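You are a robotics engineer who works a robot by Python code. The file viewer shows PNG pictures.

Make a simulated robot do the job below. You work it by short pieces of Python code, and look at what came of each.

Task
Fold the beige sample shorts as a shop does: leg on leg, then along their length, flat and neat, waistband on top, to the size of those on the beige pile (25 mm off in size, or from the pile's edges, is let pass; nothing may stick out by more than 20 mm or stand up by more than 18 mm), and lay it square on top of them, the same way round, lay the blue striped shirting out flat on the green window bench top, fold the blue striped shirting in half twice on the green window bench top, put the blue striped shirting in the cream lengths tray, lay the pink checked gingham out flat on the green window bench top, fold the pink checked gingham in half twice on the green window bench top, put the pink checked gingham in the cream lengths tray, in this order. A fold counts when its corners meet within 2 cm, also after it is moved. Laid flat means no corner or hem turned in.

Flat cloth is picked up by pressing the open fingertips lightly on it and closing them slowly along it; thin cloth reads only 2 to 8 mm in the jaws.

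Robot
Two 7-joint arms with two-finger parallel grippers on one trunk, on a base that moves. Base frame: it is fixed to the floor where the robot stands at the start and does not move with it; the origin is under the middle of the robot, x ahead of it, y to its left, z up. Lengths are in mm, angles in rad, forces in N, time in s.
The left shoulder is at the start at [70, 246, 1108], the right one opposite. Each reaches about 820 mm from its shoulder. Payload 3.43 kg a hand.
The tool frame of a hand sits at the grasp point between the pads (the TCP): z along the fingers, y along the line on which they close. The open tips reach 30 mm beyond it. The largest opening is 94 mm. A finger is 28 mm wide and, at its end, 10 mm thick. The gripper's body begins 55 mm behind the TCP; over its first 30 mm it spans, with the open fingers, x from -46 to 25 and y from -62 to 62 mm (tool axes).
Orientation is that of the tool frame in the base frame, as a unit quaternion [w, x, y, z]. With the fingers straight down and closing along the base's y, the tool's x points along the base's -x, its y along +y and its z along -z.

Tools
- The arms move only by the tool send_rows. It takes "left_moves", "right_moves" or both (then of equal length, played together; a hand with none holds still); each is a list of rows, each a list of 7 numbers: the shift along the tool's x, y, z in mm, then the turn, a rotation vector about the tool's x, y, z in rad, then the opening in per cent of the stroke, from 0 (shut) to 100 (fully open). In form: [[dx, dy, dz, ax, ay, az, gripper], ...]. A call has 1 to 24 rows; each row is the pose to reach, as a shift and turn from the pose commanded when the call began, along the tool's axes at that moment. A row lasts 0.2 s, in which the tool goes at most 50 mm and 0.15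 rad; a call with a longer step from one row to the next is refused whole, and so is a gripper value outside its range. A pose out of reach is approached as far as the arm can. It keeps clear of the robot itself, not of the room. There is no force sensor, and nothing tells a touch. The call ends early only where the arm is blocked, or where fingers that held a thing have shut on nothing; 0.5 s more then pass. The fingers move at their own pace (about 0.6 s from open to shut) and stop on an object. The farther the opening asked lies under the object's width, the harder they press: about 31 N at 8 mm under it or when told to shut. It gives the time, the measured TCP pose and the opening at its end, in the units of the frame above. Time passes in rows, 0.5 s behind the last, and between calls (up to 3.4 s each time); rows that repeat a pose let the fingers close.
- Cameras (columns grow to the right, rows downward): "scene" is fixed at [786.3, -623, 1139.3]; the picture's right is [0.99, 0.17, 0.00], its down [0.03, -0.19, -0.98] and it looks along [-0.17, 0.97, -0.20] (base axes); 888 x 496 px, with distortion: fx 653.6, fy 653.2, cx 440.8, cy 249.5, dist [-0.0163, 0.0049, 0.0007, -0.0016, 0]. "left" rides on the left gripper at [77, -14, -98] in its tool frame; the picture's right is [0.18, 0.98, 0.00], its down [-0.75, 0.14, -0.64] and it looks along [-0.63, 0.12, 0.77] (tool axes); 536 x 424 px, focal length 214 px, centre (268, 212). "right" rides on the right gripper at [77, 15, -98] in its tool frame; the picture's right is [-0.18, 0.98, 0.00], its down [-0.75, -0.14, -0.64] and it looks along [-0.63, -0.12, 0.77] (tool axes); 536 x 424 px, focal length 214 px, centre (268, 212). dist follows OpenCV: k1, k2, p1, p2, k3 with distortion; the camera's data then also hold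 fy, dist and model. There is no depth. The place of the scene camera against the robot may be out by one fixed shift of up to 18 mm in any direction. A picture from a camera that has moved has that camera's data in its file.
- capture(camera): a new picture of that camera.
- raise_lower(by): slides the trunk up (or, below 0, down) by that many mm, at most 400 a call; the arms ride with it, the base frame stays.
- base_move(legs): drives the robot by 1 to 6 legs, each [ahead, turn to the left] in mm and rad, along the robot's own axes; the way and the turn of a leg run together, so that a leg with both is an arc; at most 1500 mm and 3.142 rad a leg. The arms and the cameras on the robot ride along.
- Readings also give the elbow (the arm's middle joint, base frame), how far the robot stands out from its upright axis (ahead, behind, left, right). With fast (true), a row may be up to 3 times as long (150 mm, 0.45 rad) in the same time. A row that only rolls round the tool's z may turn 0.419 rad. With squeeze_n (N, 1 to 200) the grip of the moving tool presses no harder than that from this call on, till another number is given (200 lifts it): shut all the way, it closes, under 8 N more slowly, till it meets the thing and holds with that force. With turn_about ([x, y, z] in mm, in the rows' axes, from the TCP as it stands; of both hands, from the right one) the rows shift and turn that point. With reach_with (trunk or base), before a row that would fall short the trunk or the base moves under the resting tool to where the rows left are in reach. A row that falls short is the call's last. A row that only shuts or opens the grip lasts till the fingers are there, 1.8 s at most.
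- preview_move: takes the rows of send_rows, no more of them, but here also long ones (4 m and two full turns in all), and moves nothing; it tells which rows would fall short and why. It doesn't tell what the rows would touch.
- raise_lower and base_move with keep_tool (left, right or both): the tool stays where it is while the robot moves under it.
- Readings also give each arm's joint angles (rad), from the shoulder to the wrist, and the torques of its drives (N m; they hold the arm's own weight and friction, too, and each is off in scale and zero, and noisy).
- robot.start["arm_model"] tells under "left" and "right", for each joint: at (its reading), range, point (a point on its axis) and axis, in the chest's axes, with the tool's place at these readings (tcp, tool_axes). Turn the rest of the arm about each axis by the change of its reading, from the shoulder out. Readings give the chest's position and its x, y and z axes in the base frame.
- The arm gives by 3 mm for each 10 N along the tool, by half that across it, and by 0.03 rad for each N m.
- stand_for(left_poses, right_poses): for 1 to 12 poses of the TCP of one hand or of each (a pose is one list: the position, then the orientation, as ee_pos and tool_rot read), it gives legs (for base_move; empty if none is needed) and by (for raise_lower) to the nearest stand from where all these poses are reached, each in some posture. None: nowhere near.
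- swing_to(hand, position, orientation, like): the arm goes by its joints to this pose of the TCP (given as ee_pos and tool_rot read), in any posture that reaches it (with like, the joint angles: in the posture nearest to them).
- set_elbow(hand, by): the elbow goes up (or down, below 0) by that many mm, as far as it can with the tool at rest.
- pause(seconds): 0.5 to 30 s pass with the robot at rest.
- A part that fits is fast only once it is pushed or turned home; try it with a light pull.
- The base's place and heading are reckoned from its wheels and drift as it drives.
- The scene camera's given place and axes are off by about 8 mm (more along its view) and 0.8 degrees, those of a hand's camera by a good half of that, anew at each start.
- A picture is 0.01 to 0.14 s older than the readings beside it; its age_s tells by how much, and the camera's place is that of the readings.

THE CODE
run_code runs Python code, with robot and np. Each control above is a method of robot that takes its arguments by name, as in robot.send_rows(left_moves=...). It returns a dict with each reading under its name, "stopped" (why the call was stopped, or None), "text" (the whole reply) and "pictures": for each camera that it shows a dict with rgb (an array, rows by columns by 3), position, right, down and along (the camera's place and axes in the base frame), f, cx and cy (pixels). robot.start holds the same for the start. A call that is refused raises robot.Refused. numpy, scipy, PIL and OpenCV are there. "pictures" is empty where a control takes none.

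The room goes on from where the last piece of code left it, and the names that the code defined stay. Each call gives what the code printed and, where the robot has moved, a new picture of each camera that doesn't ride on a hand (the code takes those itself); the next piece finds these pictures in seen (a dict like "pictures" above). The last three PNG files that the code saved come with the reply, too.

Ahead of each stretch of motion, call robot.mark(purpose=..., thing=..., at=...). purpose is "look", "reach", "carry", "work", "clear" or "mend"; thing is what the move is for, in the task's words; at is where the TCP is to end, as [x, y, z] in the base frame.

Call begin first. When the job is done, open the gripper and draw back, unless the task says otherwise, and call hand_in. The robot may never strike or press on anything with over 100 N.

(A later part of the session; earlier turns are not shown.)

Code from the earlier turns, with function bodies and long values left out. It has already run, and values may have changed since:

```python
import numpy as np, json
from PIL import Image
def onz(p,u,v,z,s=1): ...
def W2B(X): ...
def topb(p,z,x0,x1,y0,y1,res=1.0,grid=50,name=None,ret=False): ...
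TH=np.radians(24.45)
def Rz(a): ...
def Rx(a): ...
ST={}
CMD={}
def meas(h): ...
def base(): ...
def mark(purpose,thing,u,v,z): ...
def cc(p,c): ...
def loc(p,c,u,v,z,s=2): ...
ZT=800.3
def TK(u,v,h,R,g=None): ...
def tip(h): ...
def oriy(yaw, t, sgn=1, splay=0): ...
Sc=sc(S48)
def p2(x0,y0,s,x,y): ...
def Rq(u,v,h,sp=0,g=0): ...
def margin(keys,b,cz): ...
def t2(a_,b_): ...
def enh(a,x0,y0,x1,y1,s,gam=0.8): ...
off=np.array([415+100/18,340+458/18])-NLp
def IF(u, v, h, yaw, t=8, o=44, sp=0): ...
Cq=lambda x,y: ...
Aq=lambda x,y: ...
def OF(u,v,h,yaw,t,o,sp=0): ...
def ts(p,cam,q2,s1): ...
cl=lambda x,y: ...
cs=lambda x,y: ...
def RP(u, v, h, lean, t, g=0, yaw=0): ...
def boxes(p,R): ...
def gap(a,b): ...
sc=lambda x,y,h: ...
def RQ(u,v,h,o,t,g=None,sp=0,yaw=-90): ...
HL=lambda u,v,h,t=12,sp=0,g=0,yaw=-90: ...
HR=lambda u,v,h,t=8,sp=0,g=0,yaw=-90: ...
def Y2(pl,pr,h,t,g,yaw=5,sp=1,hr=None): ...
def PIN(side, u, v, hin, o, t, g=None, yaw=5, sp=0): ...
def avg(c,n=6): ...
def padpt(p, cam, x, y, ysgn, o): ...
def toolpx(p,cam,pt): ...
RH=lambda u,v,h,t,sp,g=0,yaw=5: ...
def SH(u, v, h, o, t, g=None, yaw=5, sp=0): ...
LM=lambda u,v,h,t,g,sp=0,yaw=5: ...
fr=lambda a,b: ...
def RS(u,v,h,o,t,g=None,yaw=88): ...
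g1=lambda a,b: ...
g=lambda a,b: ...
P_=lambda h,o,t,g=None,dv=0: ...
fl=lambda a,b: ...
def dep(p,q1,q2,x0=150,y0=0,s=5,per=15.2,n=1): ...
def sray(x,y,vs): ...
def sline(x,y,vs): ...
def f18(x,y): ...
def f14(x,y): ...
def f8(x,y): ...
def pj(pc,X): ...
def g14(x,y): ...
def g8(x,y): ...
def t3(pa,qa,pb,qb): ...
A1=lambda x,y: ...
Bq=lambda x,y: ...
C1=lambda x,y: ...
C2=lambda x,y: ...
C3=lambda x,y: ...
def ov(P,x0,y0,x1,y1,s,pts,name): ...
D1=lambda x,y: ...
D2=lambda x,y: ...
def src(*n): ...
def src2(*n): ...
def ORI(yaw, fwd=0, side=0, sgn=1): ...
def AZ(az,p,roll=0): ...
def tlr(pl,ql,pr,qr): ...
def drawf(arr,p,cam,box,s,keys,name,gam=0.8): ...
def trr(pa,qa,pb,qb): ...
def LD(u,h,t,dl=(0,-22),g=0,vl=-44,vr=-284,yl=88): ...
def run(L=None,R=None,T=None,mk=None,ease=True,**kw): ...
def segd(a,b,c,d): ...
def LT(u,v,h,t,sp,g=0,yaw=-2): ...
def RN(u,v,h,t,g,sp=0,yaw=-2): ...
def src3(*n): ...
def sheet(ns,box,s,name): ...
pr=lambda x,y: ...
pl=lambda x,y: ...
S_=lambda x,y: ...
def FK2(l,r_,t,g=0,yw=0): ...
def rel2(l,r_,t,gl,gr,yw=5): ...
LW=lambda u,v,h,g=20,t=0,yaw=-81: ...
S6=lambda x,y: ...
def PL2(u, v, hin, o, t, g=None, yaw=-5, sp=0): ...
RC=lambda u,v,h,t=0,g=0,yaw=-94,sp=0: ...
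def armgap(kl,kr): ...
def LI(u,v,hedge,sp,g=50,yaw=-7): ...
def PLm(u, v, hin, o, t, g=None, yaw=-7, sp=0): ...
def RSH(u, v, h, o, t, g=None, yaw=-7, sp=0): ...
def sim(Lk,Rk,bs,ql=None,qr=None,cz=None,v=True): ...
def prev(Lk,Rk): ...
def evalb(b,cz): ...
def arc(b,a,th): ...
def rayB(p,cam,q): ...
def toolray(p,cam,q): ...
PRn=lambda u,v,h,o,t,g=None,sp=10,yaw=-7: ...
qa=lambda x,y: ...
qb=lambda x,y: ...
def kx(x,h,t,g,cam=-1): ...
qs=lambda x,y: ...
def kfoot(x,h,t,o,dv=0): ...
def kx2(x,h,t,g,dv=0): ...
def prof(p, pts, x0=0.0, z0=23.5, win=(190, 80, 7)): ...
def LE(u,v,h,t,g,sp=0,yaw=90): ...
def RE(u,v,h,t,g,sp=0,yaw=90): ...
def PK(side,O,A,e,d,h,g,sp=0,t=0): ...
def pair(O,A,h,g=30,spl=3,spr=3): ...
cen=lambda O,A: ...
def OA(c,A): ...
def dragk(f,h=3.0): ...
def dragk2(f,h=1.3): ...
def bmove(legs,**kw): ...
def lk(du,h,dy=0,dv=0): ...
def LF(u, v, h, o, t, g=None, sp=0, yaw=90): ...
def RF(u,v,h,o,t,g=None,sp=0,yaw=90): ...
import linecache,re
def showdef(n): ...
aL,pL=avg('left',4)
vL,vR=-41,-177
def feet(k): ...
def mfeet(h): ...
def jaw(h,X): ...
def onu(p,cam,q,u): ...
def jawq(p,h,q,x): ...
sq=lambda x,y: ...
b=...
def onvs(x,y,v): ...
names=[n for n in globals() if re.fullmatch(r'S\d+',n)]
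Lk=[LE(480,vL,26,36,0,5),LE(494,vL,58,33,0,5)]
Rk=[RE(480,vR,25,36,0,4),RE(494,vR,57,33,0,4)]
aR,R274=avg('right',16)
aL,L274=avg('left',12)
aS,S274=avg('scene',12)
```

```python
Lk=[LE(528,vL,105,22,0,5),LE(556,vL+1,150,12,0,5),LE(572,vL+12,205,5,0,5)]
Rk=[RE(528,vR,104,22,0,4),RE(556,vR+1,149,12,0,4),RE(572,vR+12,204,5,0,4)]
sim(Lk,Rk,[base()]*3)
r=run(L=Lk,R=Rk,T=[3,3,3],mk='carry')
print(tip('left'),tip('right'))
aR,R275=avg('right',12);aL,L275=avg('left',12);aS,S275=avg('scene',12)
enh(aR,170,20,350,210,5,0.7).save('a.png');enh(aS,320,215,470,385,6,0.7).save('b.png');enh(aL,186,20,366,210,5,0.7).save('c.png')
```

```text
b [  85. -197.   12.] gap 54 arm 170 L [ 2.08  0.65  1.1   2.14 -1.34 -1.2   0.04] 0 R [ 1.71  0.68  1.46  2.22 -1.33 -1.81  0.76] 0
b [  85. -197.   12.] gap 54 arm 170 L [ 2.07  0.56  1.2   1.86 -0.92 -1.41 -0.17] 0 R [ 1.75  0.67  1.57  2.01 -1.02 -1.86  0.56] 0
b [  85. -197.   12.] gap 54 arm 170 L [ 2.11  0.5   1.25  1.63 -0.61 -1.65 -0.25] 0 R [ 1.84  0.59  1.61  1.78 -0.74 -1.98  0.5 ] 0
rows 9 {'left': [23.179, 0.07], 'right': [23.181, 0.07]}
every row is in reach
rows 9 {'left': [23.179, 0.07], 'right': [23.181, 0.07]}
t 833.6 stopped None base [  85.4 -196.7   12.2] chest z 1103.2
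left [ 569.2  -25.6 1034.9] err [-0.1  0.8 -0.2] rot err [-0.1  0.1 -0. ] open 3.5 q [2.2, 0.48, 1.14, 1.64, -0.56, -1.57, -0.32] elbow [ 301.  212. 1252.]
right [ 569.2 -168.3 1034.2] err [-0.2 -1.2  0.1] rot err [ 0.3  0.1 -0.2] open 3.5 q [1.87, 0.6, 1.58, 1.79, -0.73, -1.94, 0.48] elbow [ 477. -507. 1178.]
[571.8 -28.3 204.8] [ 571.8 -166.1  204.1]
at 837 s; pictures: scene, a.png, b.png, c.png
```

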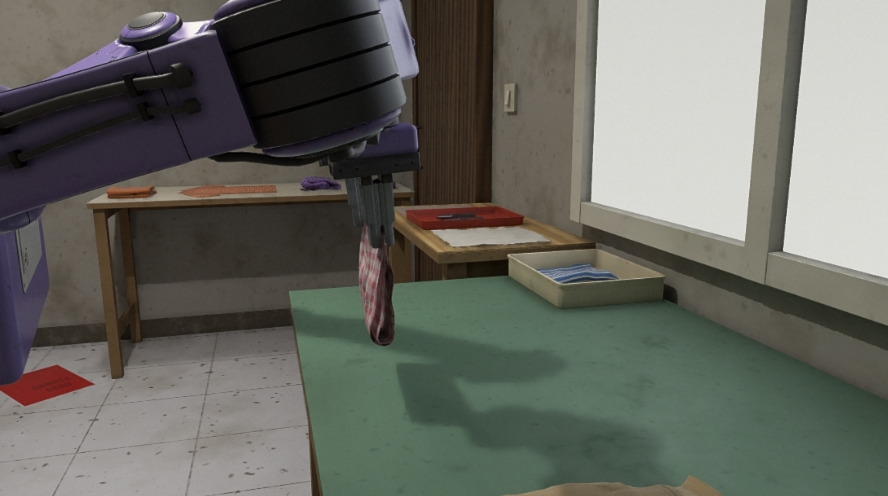

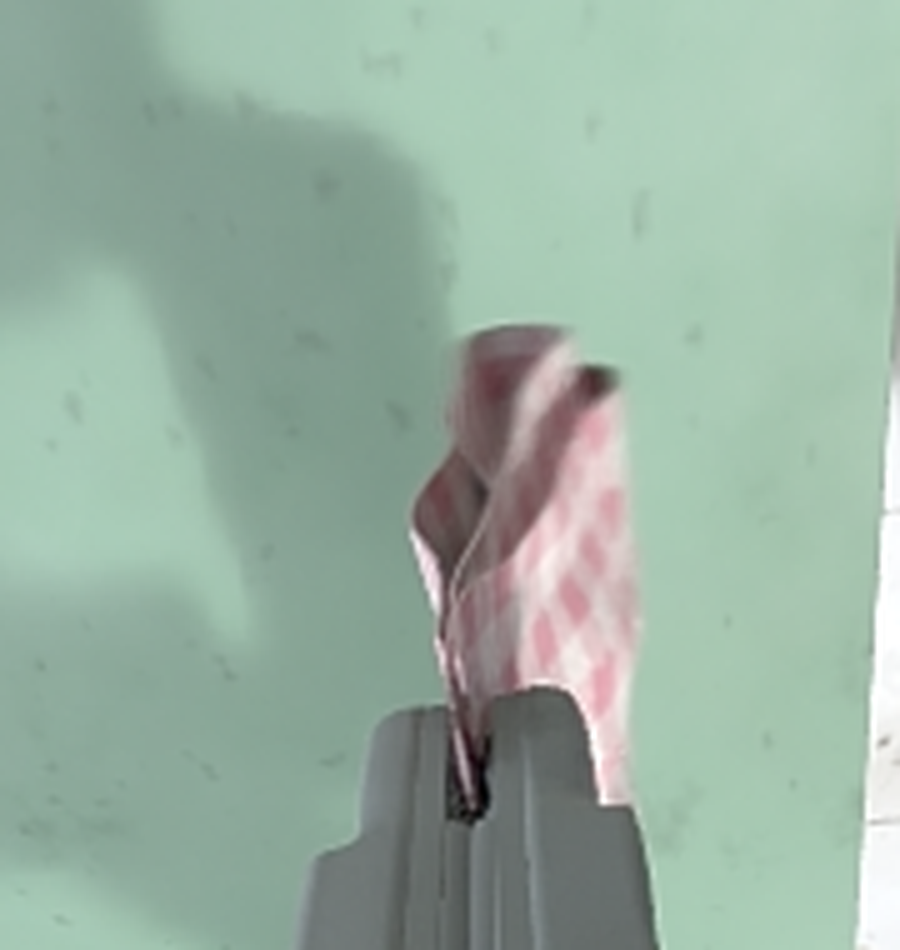

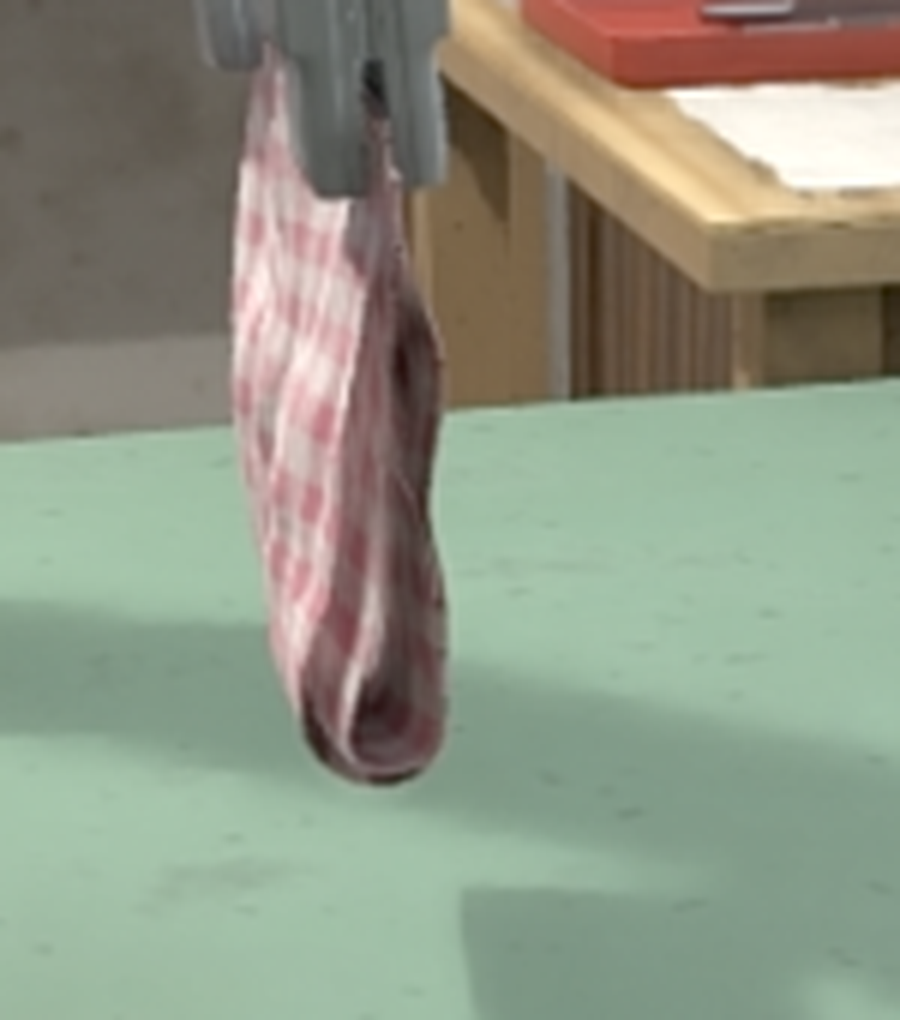

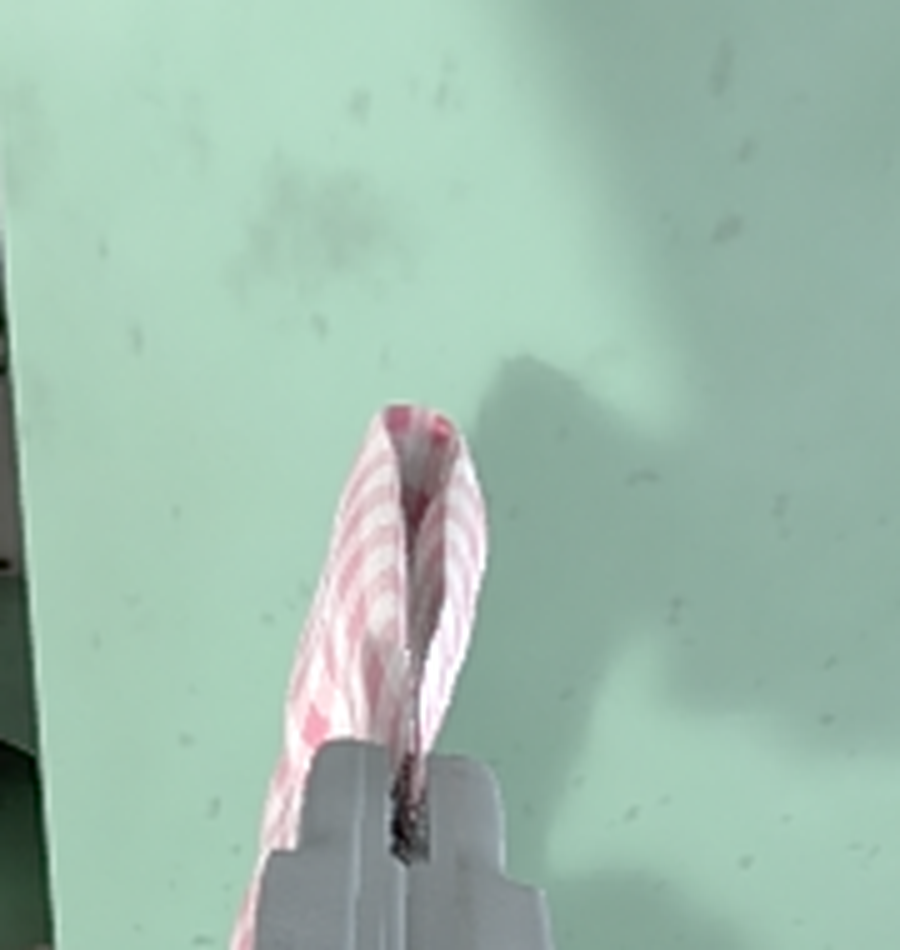

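```python
print('ridge',onvs(383,346,-195), 'tips',onvs(382,247,-178))
ql0=np.array(ST['left_joint angles']);qr0=np.array(ST['right_joint angles'])
def lay(vr=193,sp=137):
    vl=vr+sp
    P=[(968,200,200,3),(968,125,150,0),(1000,85,108,-3),(1050,45,66,-2),(1088,20,40,0)]
    return [LE(u,vl,hl,t,0,5) for u,hr,hl,t in P],[RE(u,vr,hr,t,0,4) for u,hr,hl,t in P]
Lk,Rk=lay()
for b in([480,50,13],[478,60,14],[485,60,11],[470,65,15]):
    b=np.array(b,float);print(b,'column corner u',round(b[0]-45*np.cos(np.radians(b[2]))+120*np.sin(np.radians(b[2]))),'leg dist',round(np.hypot(530-b[0],373-b[1])))
    sim(Lk,Rk,[b]*5,ql0,qr0,1102)
```

```text
ridge [ 563. -195.   93.] tips [ 568. -178.  206.]
[480.  50.  13.] column corner u 463 leg dist 327
b [480.  50.  13.] gap 55 arm 171 L [ 2.18  0.67  1.09  1.59 -0.55 -1.69 -0.5 ] 0 R [ 1.84  0.23  1.57  1.42 -0.73 -1.94  0.49] 0
b [480.  50.  13.] gap 57 arm 169 L [ 2.09  0.65  1.07  1.58 -0.6  -1.63 -0.53] 0 R [ 1.7   0.24  1.53  1.44 -0.86 -1.82  0.43] 0
b [480.  50.  13.] gap 57 arm 169 L [ 1.95  0.52  1.07  1.37 -0.59 -1.63 -0.61] 0 R [ 1.61  0.2   1.53  1.27 -0.89 -1.8   0.29] 0
b [480.  50.  13.] gap 57 arm 169 L [ 1.8   0.37  1.09  1.07 -0.61 -1.6  -0.74] 0 R [ 1.53  0.11  1.52  1.01 -0.98 -1.75  0.09] 0
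b [480.  50.  13.] gap 57 arm 169 L [ 1.69  0.23  1.11  0.8  -0.62 -1.58 -0.86] 0 R [ 1.48  0.01  1.52  0.76 -1.04 -1.69 -0.08] 0
[478.  60.  14.] column corner u 463 leg dist 317
b [478.  60.  14.] gap 55 arm 171 L [ 2.16  0.61  1.11  1.56 -0.54 -1.68 -0.5 ] 0 R [ 1.85  0.29  1.56  1.48 -0.73 -1.94  0.5 ] 0
b [478.  60.  14.] gap 57 arm 169 L [ 2.07  0.59  1.08  1.55 -0.59 -1.62 -0.52] 0 R [ 1.7   0.3   1.53  1.5  -0.86 -1.82  0.44] 0
b [478.  60.  14.] gap 57 arm 169 L [ 1.94  0.47  1.08  1.34 -0.58 -1.63 -0.6 ] 0 R [ 1.61  0.26  1.53  1.32 -0.89 -1.8   0.3 ] 0
b [478.  60.  14.] gap 57 arm 169 L [ 1.79  0.31  1.1   1.03 -0.6  -1.6  -0.73] 0 R [ 1.53  0.18  1.52  1.07 -0.98 -1.75  0.11] 0
b [478.  60.  14.] gap 57 arm 169 L [ 1.67  0.16  1.12  0.73 -0.61 -1.6  -0.86] 0 R [ 1.48  0.09  1.52  0.85 -1.05 -1.69 -0.05] 0
[485.  60.  11.] column corner u 464 leg dist 316
b [485.  60.  11.] gap 55 arm 171 L [ 2.21  0.72  1.08  1.66 -0.56 -1.68 -0.46] 0 R [ 1.84  0.21  1.57  1.43 -0.73 -1.94  0.48] 0
b [485.  60.  11.] gap 57 arm 169 L [ 2.12  0.7   1.05  1.65 -0.61 -1.62 -0.48] 0 R [ 1.7   0.22  1.53  1.45 -0.86 -1.82  0.42] 0
b [485.  60.  11.] gap 57 arm 169 L [ 1.98  0.58  1.05  1.45 -0.61 -1.61 -0.57] 0 R [ 1.61  0.18  1.53  1.28 -0.89 -1.8   0.28] 0
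b [485.  60.  11.] gap 57 arm 169 L [ 1.83  0.44  1.07  1.18 -0.64 -1.56 -0.69] 0 R [ 1.53  0.09  1.52  1.02 -0.98 -1.75  0.08] 0
b [485.  60.  11.] gap 57 arm 169 L [ 1.72  0.32  1.09  0.94 -0.65 -1.54 -0.8 ] 0 R [ 1.48 -0.01  1.52  0.77 -1.04 -1.69 -0.09] 0
[470.  65.  15.] column corner u 458 leg dist 314
b [470.  65.  15.] gap 55 arm 171 L [ 2.14  0.55  1.12  1.5  -0.53 -1.68 -0.51] 0 R [ 1.85  0.33  1.56  1.49 -0.73 -1.94  0.49] 0
b [470.  65.  15.] gap 57 arm 169 L [ 2.05  0.53  1.1   1.49 -0.58 -1.63 -0.54] 0 R [ 1.7   0.34  1.53  1.51 -0.86 -1.83  0.43] 0
b [470.  65.  15.] gap 57 arm 169 L [ 1.92  0.41  1.1   1.26 -0.56 -1.64 -0.62] 0 R [ 1.61  0.3   1.53  1.33 -0.9  -1.8   0.29] 0
b [470.  65.  15.] gap 57 arm 169 L [ 1.76  0.24  1.11  0.93 -0.58 -1.63 -0.76] 0 R [ 1.53  0.21  1.53  1.08 -0.98 -1.75  0.1 ] 0
b [470.  65.  15.] gap 57 arm 169 L [ 1.63  0.05  1.13  0.56 -0.58 -1.65 -0.9 ] 0 R [ 1.48  0.12  1.53  0.85 -1.05 -1.69 -0.06] 0
at 837 s; pictures: none, as the robot has not moved
```

```python
from scipy.optimize import fsolve
b0=base();tg=np.array([472,52,13.])
f=lambda x:arc(arc(b0,x[0],x[1]),x[0],x[2])-tg
x=fsolve(f,[235,40,-40]);print(x)
legs=[[float(x[0]),float(np.radians(x[1]))],[float(x[0]),float(np.radians(x[2]))]]
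def ride(P,b): return Rz(b[2]-b0[2])[:2,:2]@(np.array(P[:2])-b0[:2])+b[:2]
for k in np.linspace(0,2,9):
    b=arc(b0,x[0]*min(k,1),x[1]*min(k,1))
    if k>1: b=arc(b,x[0]*(k-1),x[2]*(k-1))
    print(b.round(),'col',round(b[0]-45*np.cos(np.radians(b[2]))+120*np.sin(np.radians(b[2]))),'hands',ride(tip('left'),b).round(),ride(tip('right'),b).round(),'elbowL',ride(W2B(ST['left_elbow']),b).round())
P=(ride(tip('left'),tg)+ride(tip('right'),tg))/2
mark('carry','pink checked gingham',P[0],P[1],ZT+234)
r=bmove(legs)
print(tip('left'),tip('right'),ST['left_opening'],ST['right_opening'])
aR,R276=avg('right',6);aL,L276=avg('left',8);aS,S276=avg('scene',8)
enh(aR,0,0,536,300,2).save('a.png');enh(aS,470,130,690,330,5,0.7).save('b.png');enh(aL,0,0,536,300,2).save('c.png')
```

```text
[234.63253124  40.68479339 -39.90409227]
[  85. -197.   12.] col 67 hands [572. -28.] [ 572. -166.] elbowL [301. 212.]
[ 141. -179.   22.] col 145 hands [590.  72.] [615. -63.] elbowL [281. 262.]
[ 193. -152.   33.] col 220 hands [591. 175.] [639.  46.] elbowL [253. 306.]
[ 240. -116.   43.] col 288 hands [573. 276.] [643. 157.] elbowL [218. 345.]
[279. -73.  53.] col 348 hands [538. 372.] [628. 267.] elbowL [176. 378.]
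[318. -30.  43.] col 367 hands [650. 364.] [721. 245.] elbowL [295. 432.]
[365.   6.  33.] col 392 hands [760. 336.] [809. 207.] elbowL [421. 465.]
[416.  34.  23.] col 422 hands [863. 290.] [888. 155.] elbowL [552. 476.]
[472.  52.  13.] col 455 hands [956. 227.] [958.  89.] elbowL [682. 464.]
None
t 841.6 stopped None base [469.2  49.9  13.4] chest z 1101.9
left [ 947.   233.1 1034.5] err [-2.5  2.8 -0.6] rot err [-0.1  0.  -0.1] open 3.5 q [2.19, 0.48, 1.15, 1.64, -0.56, -1.58, -0.31] elbow [ 675.  467. 1249.]
right [ 950.    90.5 1033.8] err [-2.5  0.9 -0.3] rot err [ 0.2  0.2 -0.4] open 3.5 q [1.87, 0.6, 1.57, 1.79, -0.73, -1.94, 0.48] elbow [ 863. -248. 1178.]
[949.7 230.5 204.4] [952.4  92.8 203.7] 3.5 3.5
at 842 s; pictures: scene, a.png, b.png, c.png
```

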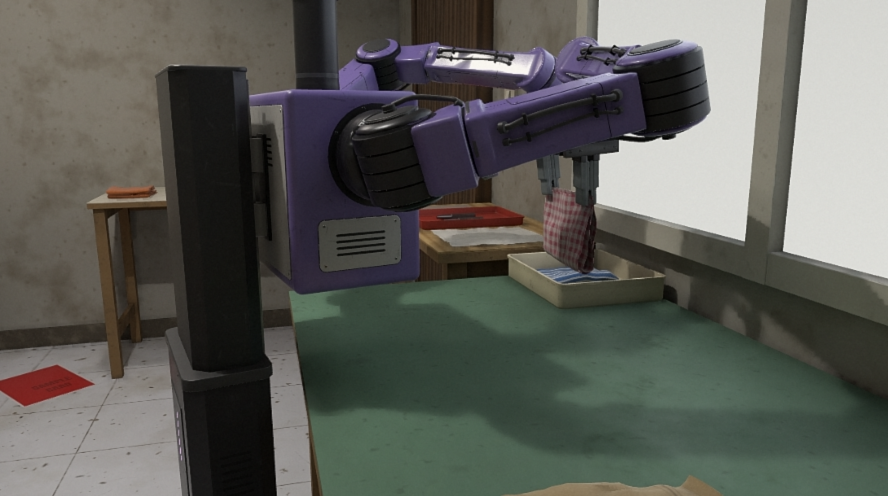

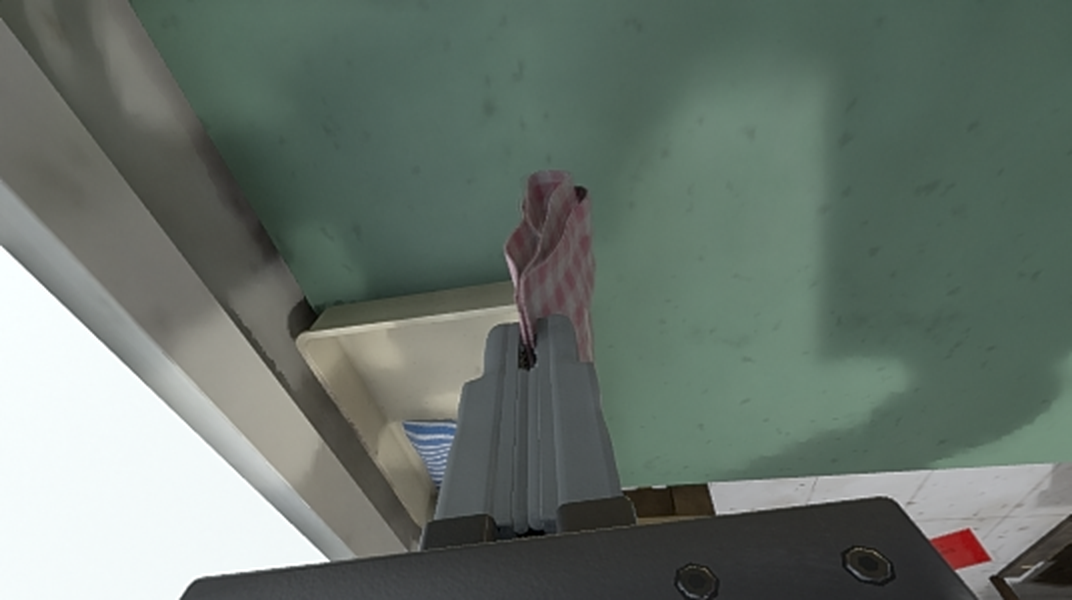

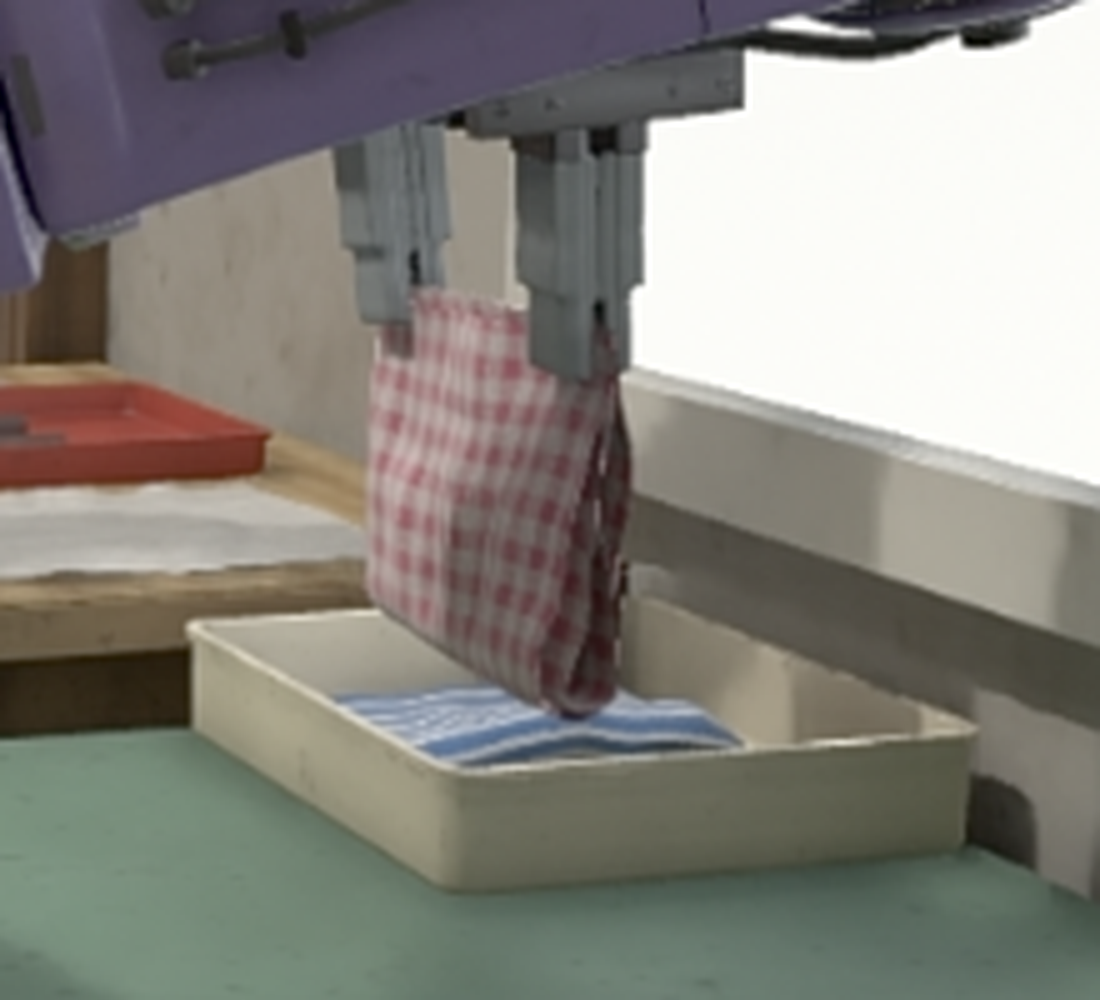

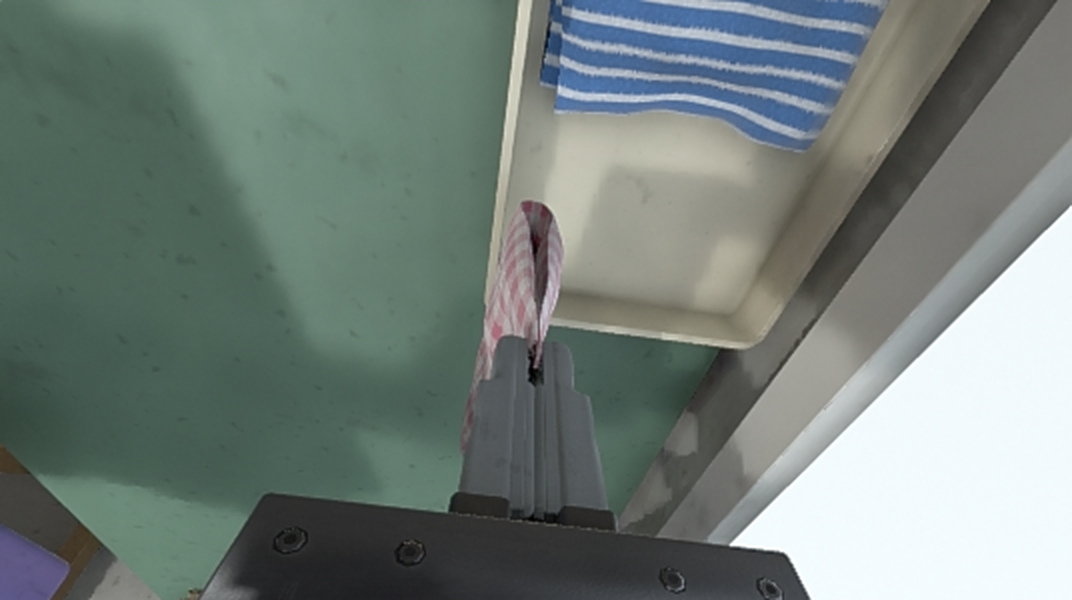

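```python
for h in CMD:
    p_,R_=meas(h);CMD[h]=[p_.copy(),R_.copy(),0.]
qa=dict(L276);qa['rgb']=np.clip(aL*1.25,0,255).astype(np.uint8)
topb(cc(qa,'left'),ZT+52,900,1200,110,400,0.3,20,'a')
topb(cc(qa,'left'),ZT+15,900,1200,110,400,0.3,20,'b')
print('far -v rim corner',tlr(L276,(757,346),R276,(297,337)))
print('blue far ridge end',tlr(L276,(806,151),R276,(402,422)))
print('near rim outer',[loc(L276,'left',*q,ZT+52)[:2].tolist() for q in((518,2),(503,150),(486,295))],'inner',[loc(L276,'left',*q,ZT+52)[:2].tolist() for q in((531,2),(513,150))])
print('-v rim',[loc(L276,'left',*q,ZT+52)[:2].tolist() for q in((560,326),(740,349))],[loc(R276,'right',*q,ZT+52)[:2].tolist() for q in((512,304),(312,331))])
sq=lambda x,y:(470+x/5-.5,130+y/5-.5)
print('ridge L',ts(L276,'left',(535,203),sq(385,610)),'ridge R',ts(R276,'right',(548,173),sq(578,712)))
```

```text
far -v rim corner (array([1159.8,  163.4,   49.8]), [1.4, 1.4])
blue far ridge end (array([1134.7,  289.7,   15.3]), [0.6, 0.6])
near rim outer [[935.6, 320.9], [937.6, 261.9], [939.0, 173.1]] inner [[941.4, 322.1], [943.0, 262.9]]
-v rim [[996.3, 156.9], [1147.2, 159.2]] [[989.4, 155.9], [1141.7, 158.3]]
ridge L (array([956.5, 250.7,  93.2]), [1.6, 1.6]) ridge R (array([950.2,  70.5,  94.5]), [0.1, 0.1])
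at 842 s; pictures: a.png, b.png
```

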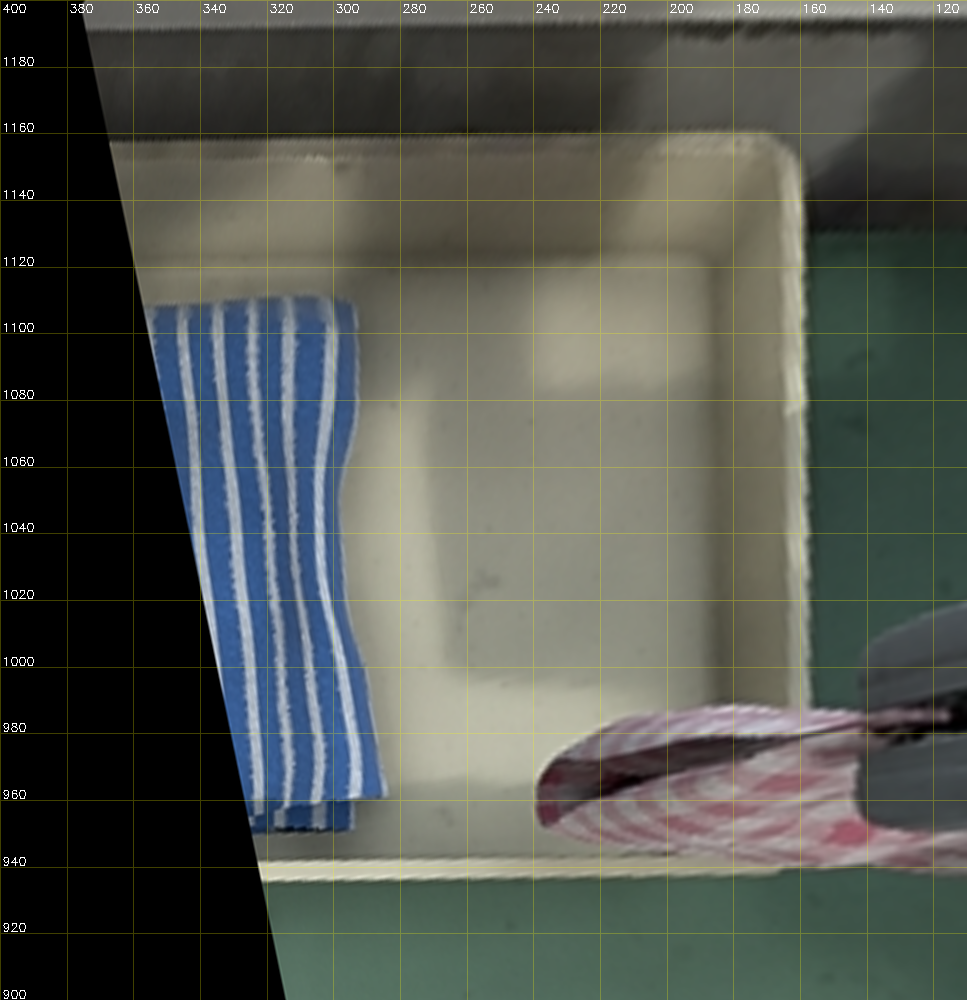

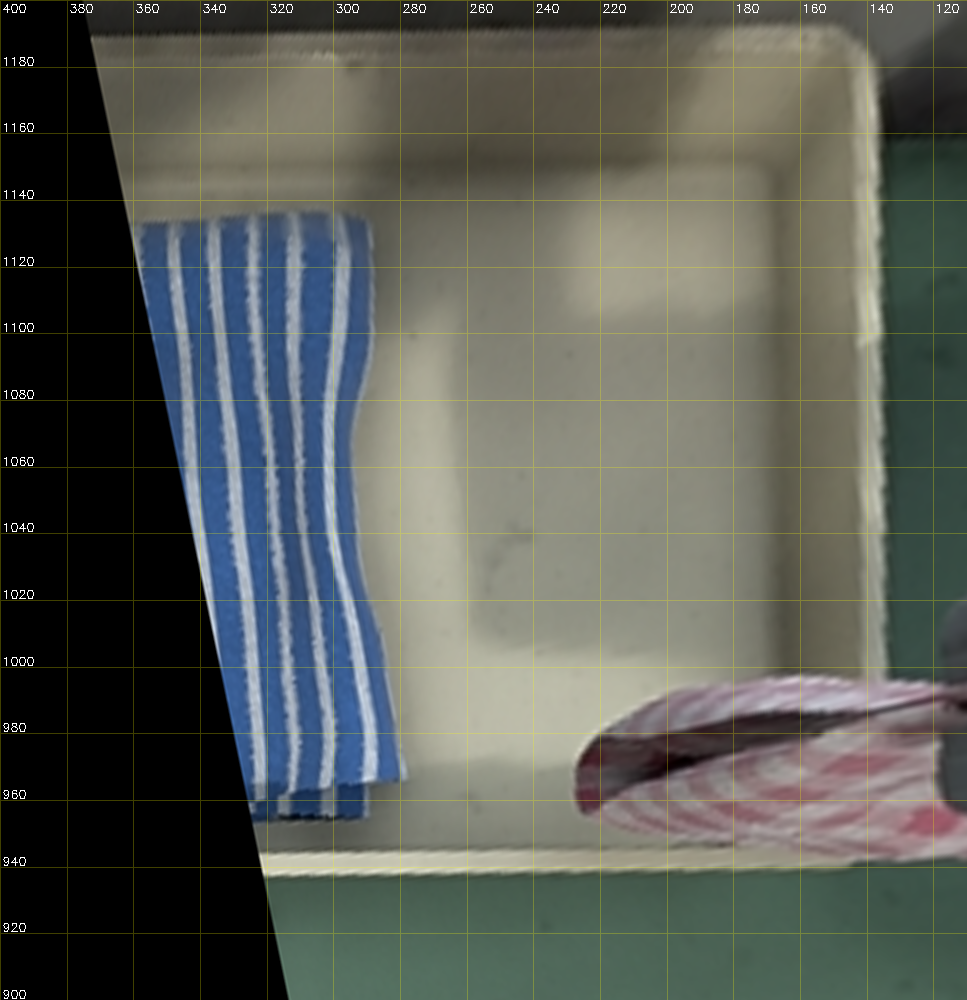

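```python
def pairk(u,hp,t,phi=8,g=0,dv=0,gl=None,du=0):
    a=np.radians(phi);n=np.array([-np.sin(a),np.cos(a)]);e=np.array([np.cos(a),np.sin(a)])
    r_=np.array([200+dv,6.5])+hp*n;l_=r_+137.6*e
    RL=Rx(phi)@oriy(91,-t,-1,-5);RR=Rx(phi)@oriy(91,-t,1,4)
    return TK(u-2.5+du,l_[0],l_[1],RL,g if gl is None else gl),TK(u,r_[0],r_[1],RR,g)
KS=[pairk(966,188,1,3,dv=-35),pairk(971,165,-3,6,dv=-3),pairk(973,130,-5)]
KL=[pairk(977,113,-7),pairk(990,104,-8),pairk(1021,81,-8),pairk(1054,50,-7),pairk(1074,27,-5),pairk(1082,16,-4)]
Lk=[k[0] for k in KS+KL];Rk=[k[1] for k in KS+KL]
sim(Lk,Rk,[base()]*len(Lk))
print([(round(boxes(a[0],a[1])[:,0].max()),round(boxes(b[0],b[1])[:,0].max())) for a,b in zip(Lk,Rk)])
r=prev(Lk,Rk)
if 'short' not in r['text']:
    r=run(L=Lk[:3],R=Rk[:3],T=[4,3,3],mk='carry')
print(tip('left'),tip('right'))
aR,R277=avg('right',8);aL,L277=avg('left',8);aS,S277=avg('scene',8)
enh(aR,100,0,436,250,3).save('a.png');enh(aS,490,150,690,330,5,0.7).save('b.png');enh(aL,100,0,436,250,3).save('c.png')
```

```text
b [469.  50.  13.] gap 56 arm 172 L [ 2.17  0.51  1.1   1.52 -0.5  -1.73 -0.41] 0 R [ 1.81  0.4   1.59  1.55 -0.74 -1.9   0.42] 0
b [469.  50.  13.] gap 56 arm 172 L [ 2.13  0.48  1.07  1.43 -0.47 -1.8  -0.43] 0 R [ 1.73  0.34  1.61  1.45 -0.76 -1.84  0.35] 0
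b [469.  50.  13.] gap 56 arm 172 L [ 2.08  0.44  1.04  1.41 -0.5  -1.79 -0.43] 0 R [ 1.64  0.36  1.61  1.45 -0.83 -1.76  0.28] 0
b [469.  50.  13.] gap 56 arm 172 L [ 2.04  0.42  1.03  1.36 -0.49 -1.8  -0.45] 0 R [ 1.61  0.34  1.61  1.4  -0.83 -1.76  0.24] 0
b [469.  50.  13.] gap 56 arm 172 L [ 1.99  0.37  1.03  1.26 -0.48 -1.82 -0.47] 0 R [ 1.58  0.31  1.61  1.32 -0.82 -1.77  0.19] 0
b [469.  50.  13.] gap 56 arm 172 L [ 1.89  0.28  1.04  1.06 -0.49 -1.83 -0.55] 0 R [ 1.54  0.25  1.61  1.15 -0.85 -1.76  0.08] 0
b [469.  50.  13.] gap 56 arm 172 L [ 1.77  0.16  1.04  0.8  -0.52 -1.82 -0.66] 0 R [ 1.49  0.15  1.61  0.93 -0.91 -1.73 -0.06] 0
b [469.  50.  13.] gap 56 arm 172 L [ 1.69  0.09  1.04  0.64 -0.56 -1.77 -0.76] 0 R [ 1.46  0.09  1.61  0.8  -0.97 -1.67 -0.16] 0
b [469.  50.  13.] gap 56 arm 172 L [ 1.66  0.05  1.04  0.56 -0.57 -1.75 -0.8 ] 0 R [ 1.44  0.06  1.6   0.75 -0.99 -1.64 -0.2 ] 0
[(1024, 1027), (1039, 1042), (1046, 1049), (1055, 1058), (1071, 1073), (1102, 1104), (1132, 1135), (1147, 1150), (1152, 1155)]
every row is in reach
rows 10 {'left': [17.937, 0.031], 'right': [18.208, 0.032]}
every row is in reach
rows 10 {'left': [17.937, 0.031], 'right': [18.208, 0.032]}
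t 844.9 stopped None base [469.2  49.9  13.4] chest z 1105.6
left [972.2 316.7 984.6] err [-0.9  0.1  0.1] rot err [-0.  -0.1 -0.1] open 3.5 q [2.08, 0.44, 1.03, 1.42, -0.51, -1.77, -0.43] elbow [ 695.  464. 1225.]
right [975.4 176.1 964.7] err [-0.3  0.4 -0.1] rot err [ 0.1 -0.1  0. ] open 3.5 q [1.62, 0.37, 1.63, 1.46, -0.85, -1.77, 0.28] elbow [ 883. -180. 1122.]
[969.7 318.2 154.4] [972.8 182.3 135.2]
at 845 s; pictures: scene, a.png, b.png, c.png
```

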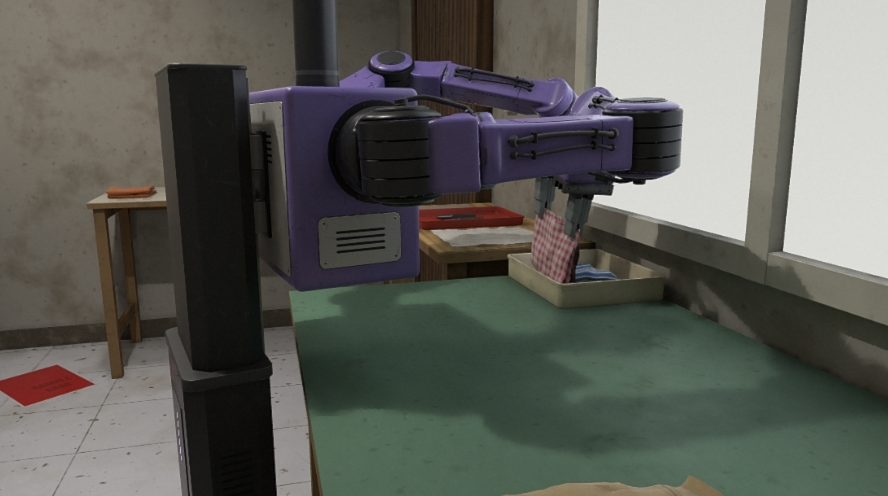

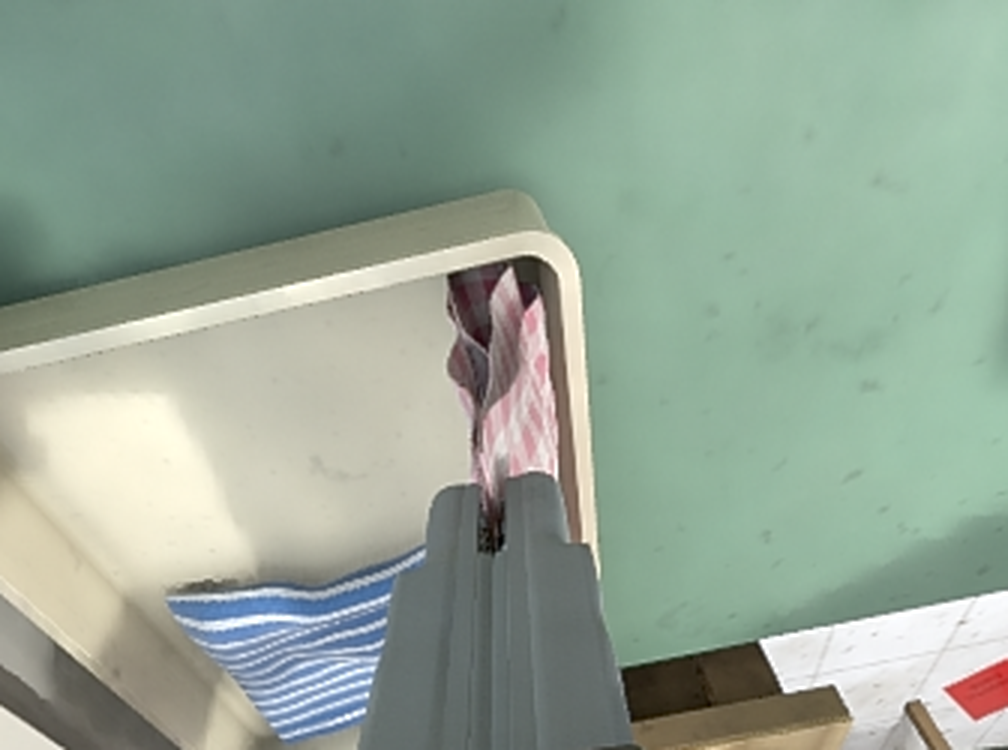

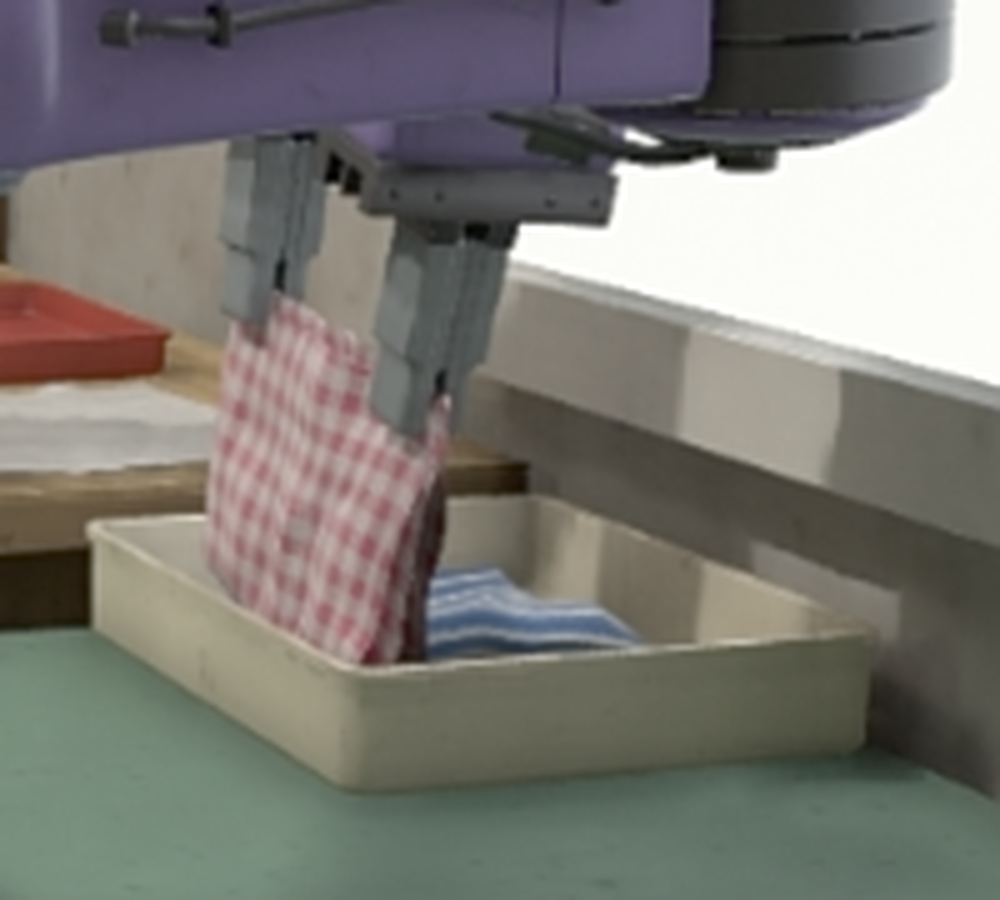

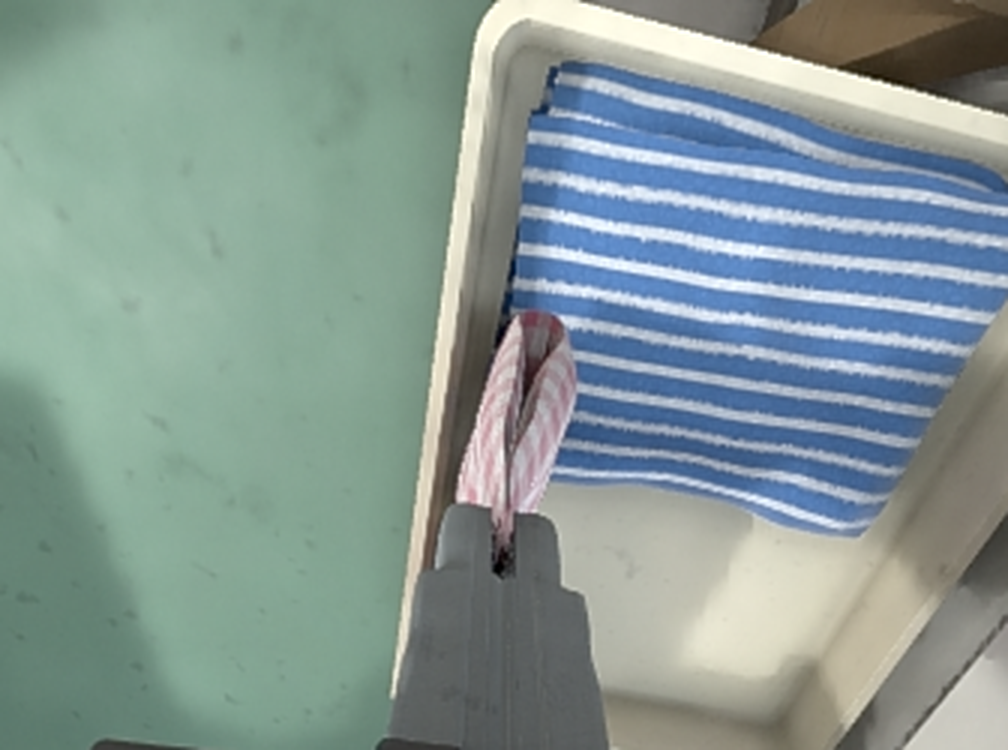

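```python
print('wrist housing',[onvs(683,135,v).tolist() for v in(110,135,160)], 'wrist centre',(CMD['right'][0]-190*CMD['right'][1][:,2]).round())
# window frame: lower rail's edges, seen by the left camera from two places
enh(aL,0,0,536,424,2).save('a.png');enh(aL,255,5,335,65,13).save('b.png')
def onu2(p,cam,q,u):
    o,d=rayB(p,cam,q);X=o+d*(u-o[0])/d[0];X[2]-=ZT;return X.round()
def onus(x,y,u):
    o=W2B(np.array(Sc['position'],float));A=W2B(onz(Sc,2*(x-off[0])+.5,2*(y-off[1])+.5,700. if y>130 else 1400.,2));d=A-o;X=o+d*(u-o[0])/d[0];X[2]-=ZT;return X.round()
for u in(1170,1190,1210,1230):
    print(u,'scene rail bottom',onus(767,283,u),'rail top',onus(746,241,u),'| left cam',[onu2(L276,'left',q,u)[2] for q in((900,250),(960,255),(1000,265))])
```

```text
wrist housing [[1149.0, 110.0, 318.0], [1166.0, 135.0, 317.0], [1183.0, 160.0, 316.0]] wrist centre [ 992.  137. 1150.]
1170 scene rail bottom [1170.  -96.  101.] rail top [1170.  -43.  156.] | left cam [np.float64(-706.0), np.float64(-674.0), np.float64(-654.0)]
1190 scene rail bottom [1190.  -74.   94.] rail top [1190.  -19.  151.] | left cam [np.float64(-725.0), np.float64(-690.0), np.float64(-668.0)]
1210 scene rail bottom [1210.  -51.   87.] rail top [1210.    5.  145.] | left cam [np.float64(-744.0), np.float64(-706.0), np.float64(-683.0)]
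1230 scene rail bottom [1230.  -29.   80.] rail top [1230.   29.  140.] | left cam [np.float64(-763.0), np.float64(-722.0), np.float64(-697.0)]
at 845 s; pictures: a.png, b.png
```

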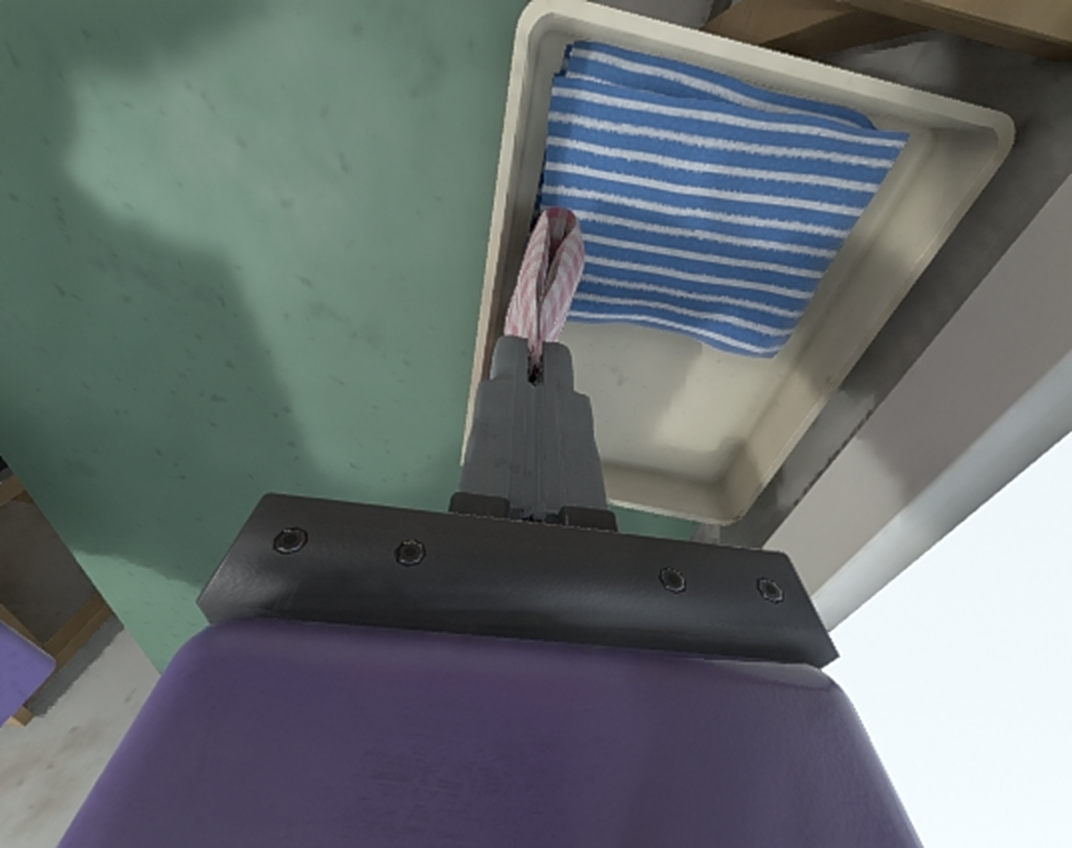

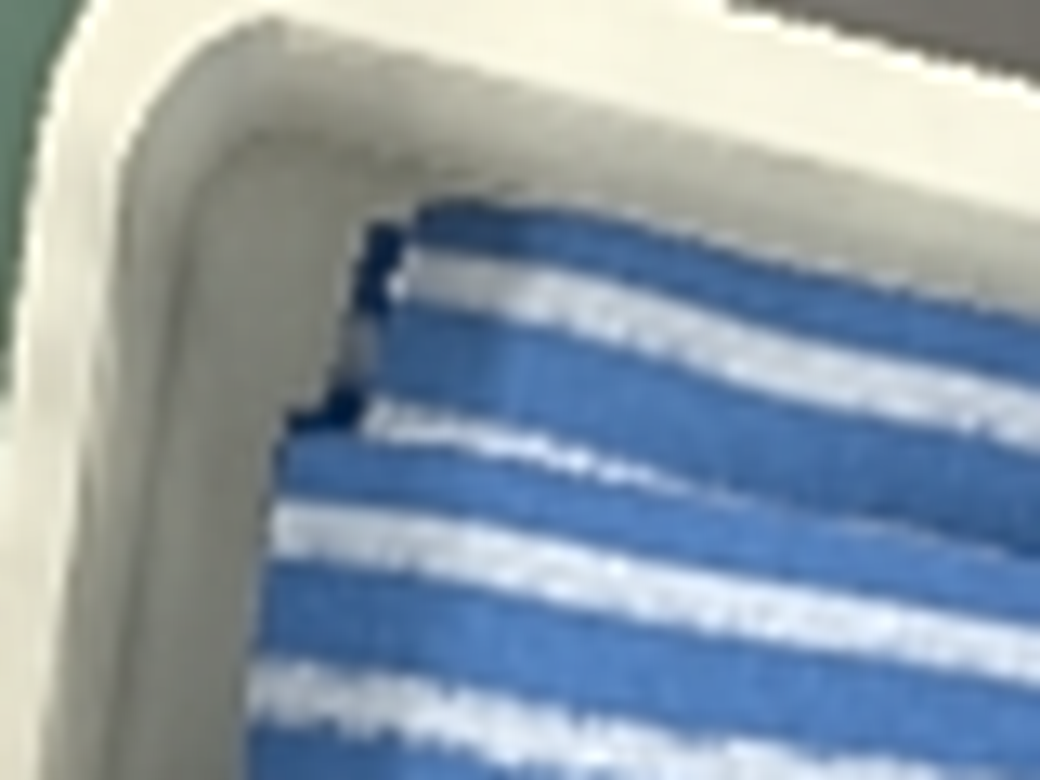

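```python
for u in(1150,1160,1170,1180,1190):
    print(u,'scene',onus(767,283,u)[2],onus(580,221,u)[2],'L276',[onu(L276,'left',q,u)[2] for q in((1058,2),(640,500))],'L277',[onu(L277,'left',q,u)[2] for q in((1070,174),(762,548))])
for nm,q,z in[('blue 1',(370,228),4),('blue 2',(418,205),6),('blue 3',(290,412),8),('blue 4',(285,432),10)]:
    print(nm,loc(L277,'left',*p2(255,5,13,*q),ZT+z))
enh(aL,400,40,480,100,13).save('b.png')
```

```text
1150 scene 108.0 107.0 L276 [np.float64(95.3), np.float64(47.2)] L277 [np.float64(93.2), np.float64(97.7)]
1160 scene 104.0 104.0 L276 [np.float64(85.1), np.float64(34.9)] L277 [np.float64(82.5), np.float64(87.3)]
1170 scene 101.0 100.0 L276 [np.float64(74.9), np.float64(22.6)] L277 [np.float64(71.8), np.float64(76.8)]
1180 scene 97.0 97.0 L276 [np.float64(64.7), np.float64(10.2)] L277 [np.float64(61.1), np.float64(66.3)]
1190 scene 94.0 93.0 L276 [np.float64(54.5), np.float64(-2.1)] L277 [np.float64(50.4), np.float64(55.9)]
blue 1 [955.3 419.3 804.3]
blue 2 [958.6 421.2 806.3]
blue 3 [952.  407.2 808.3]
blue 4 [952.  405.8 810.3]
at 845 s; pictures: b.png
```

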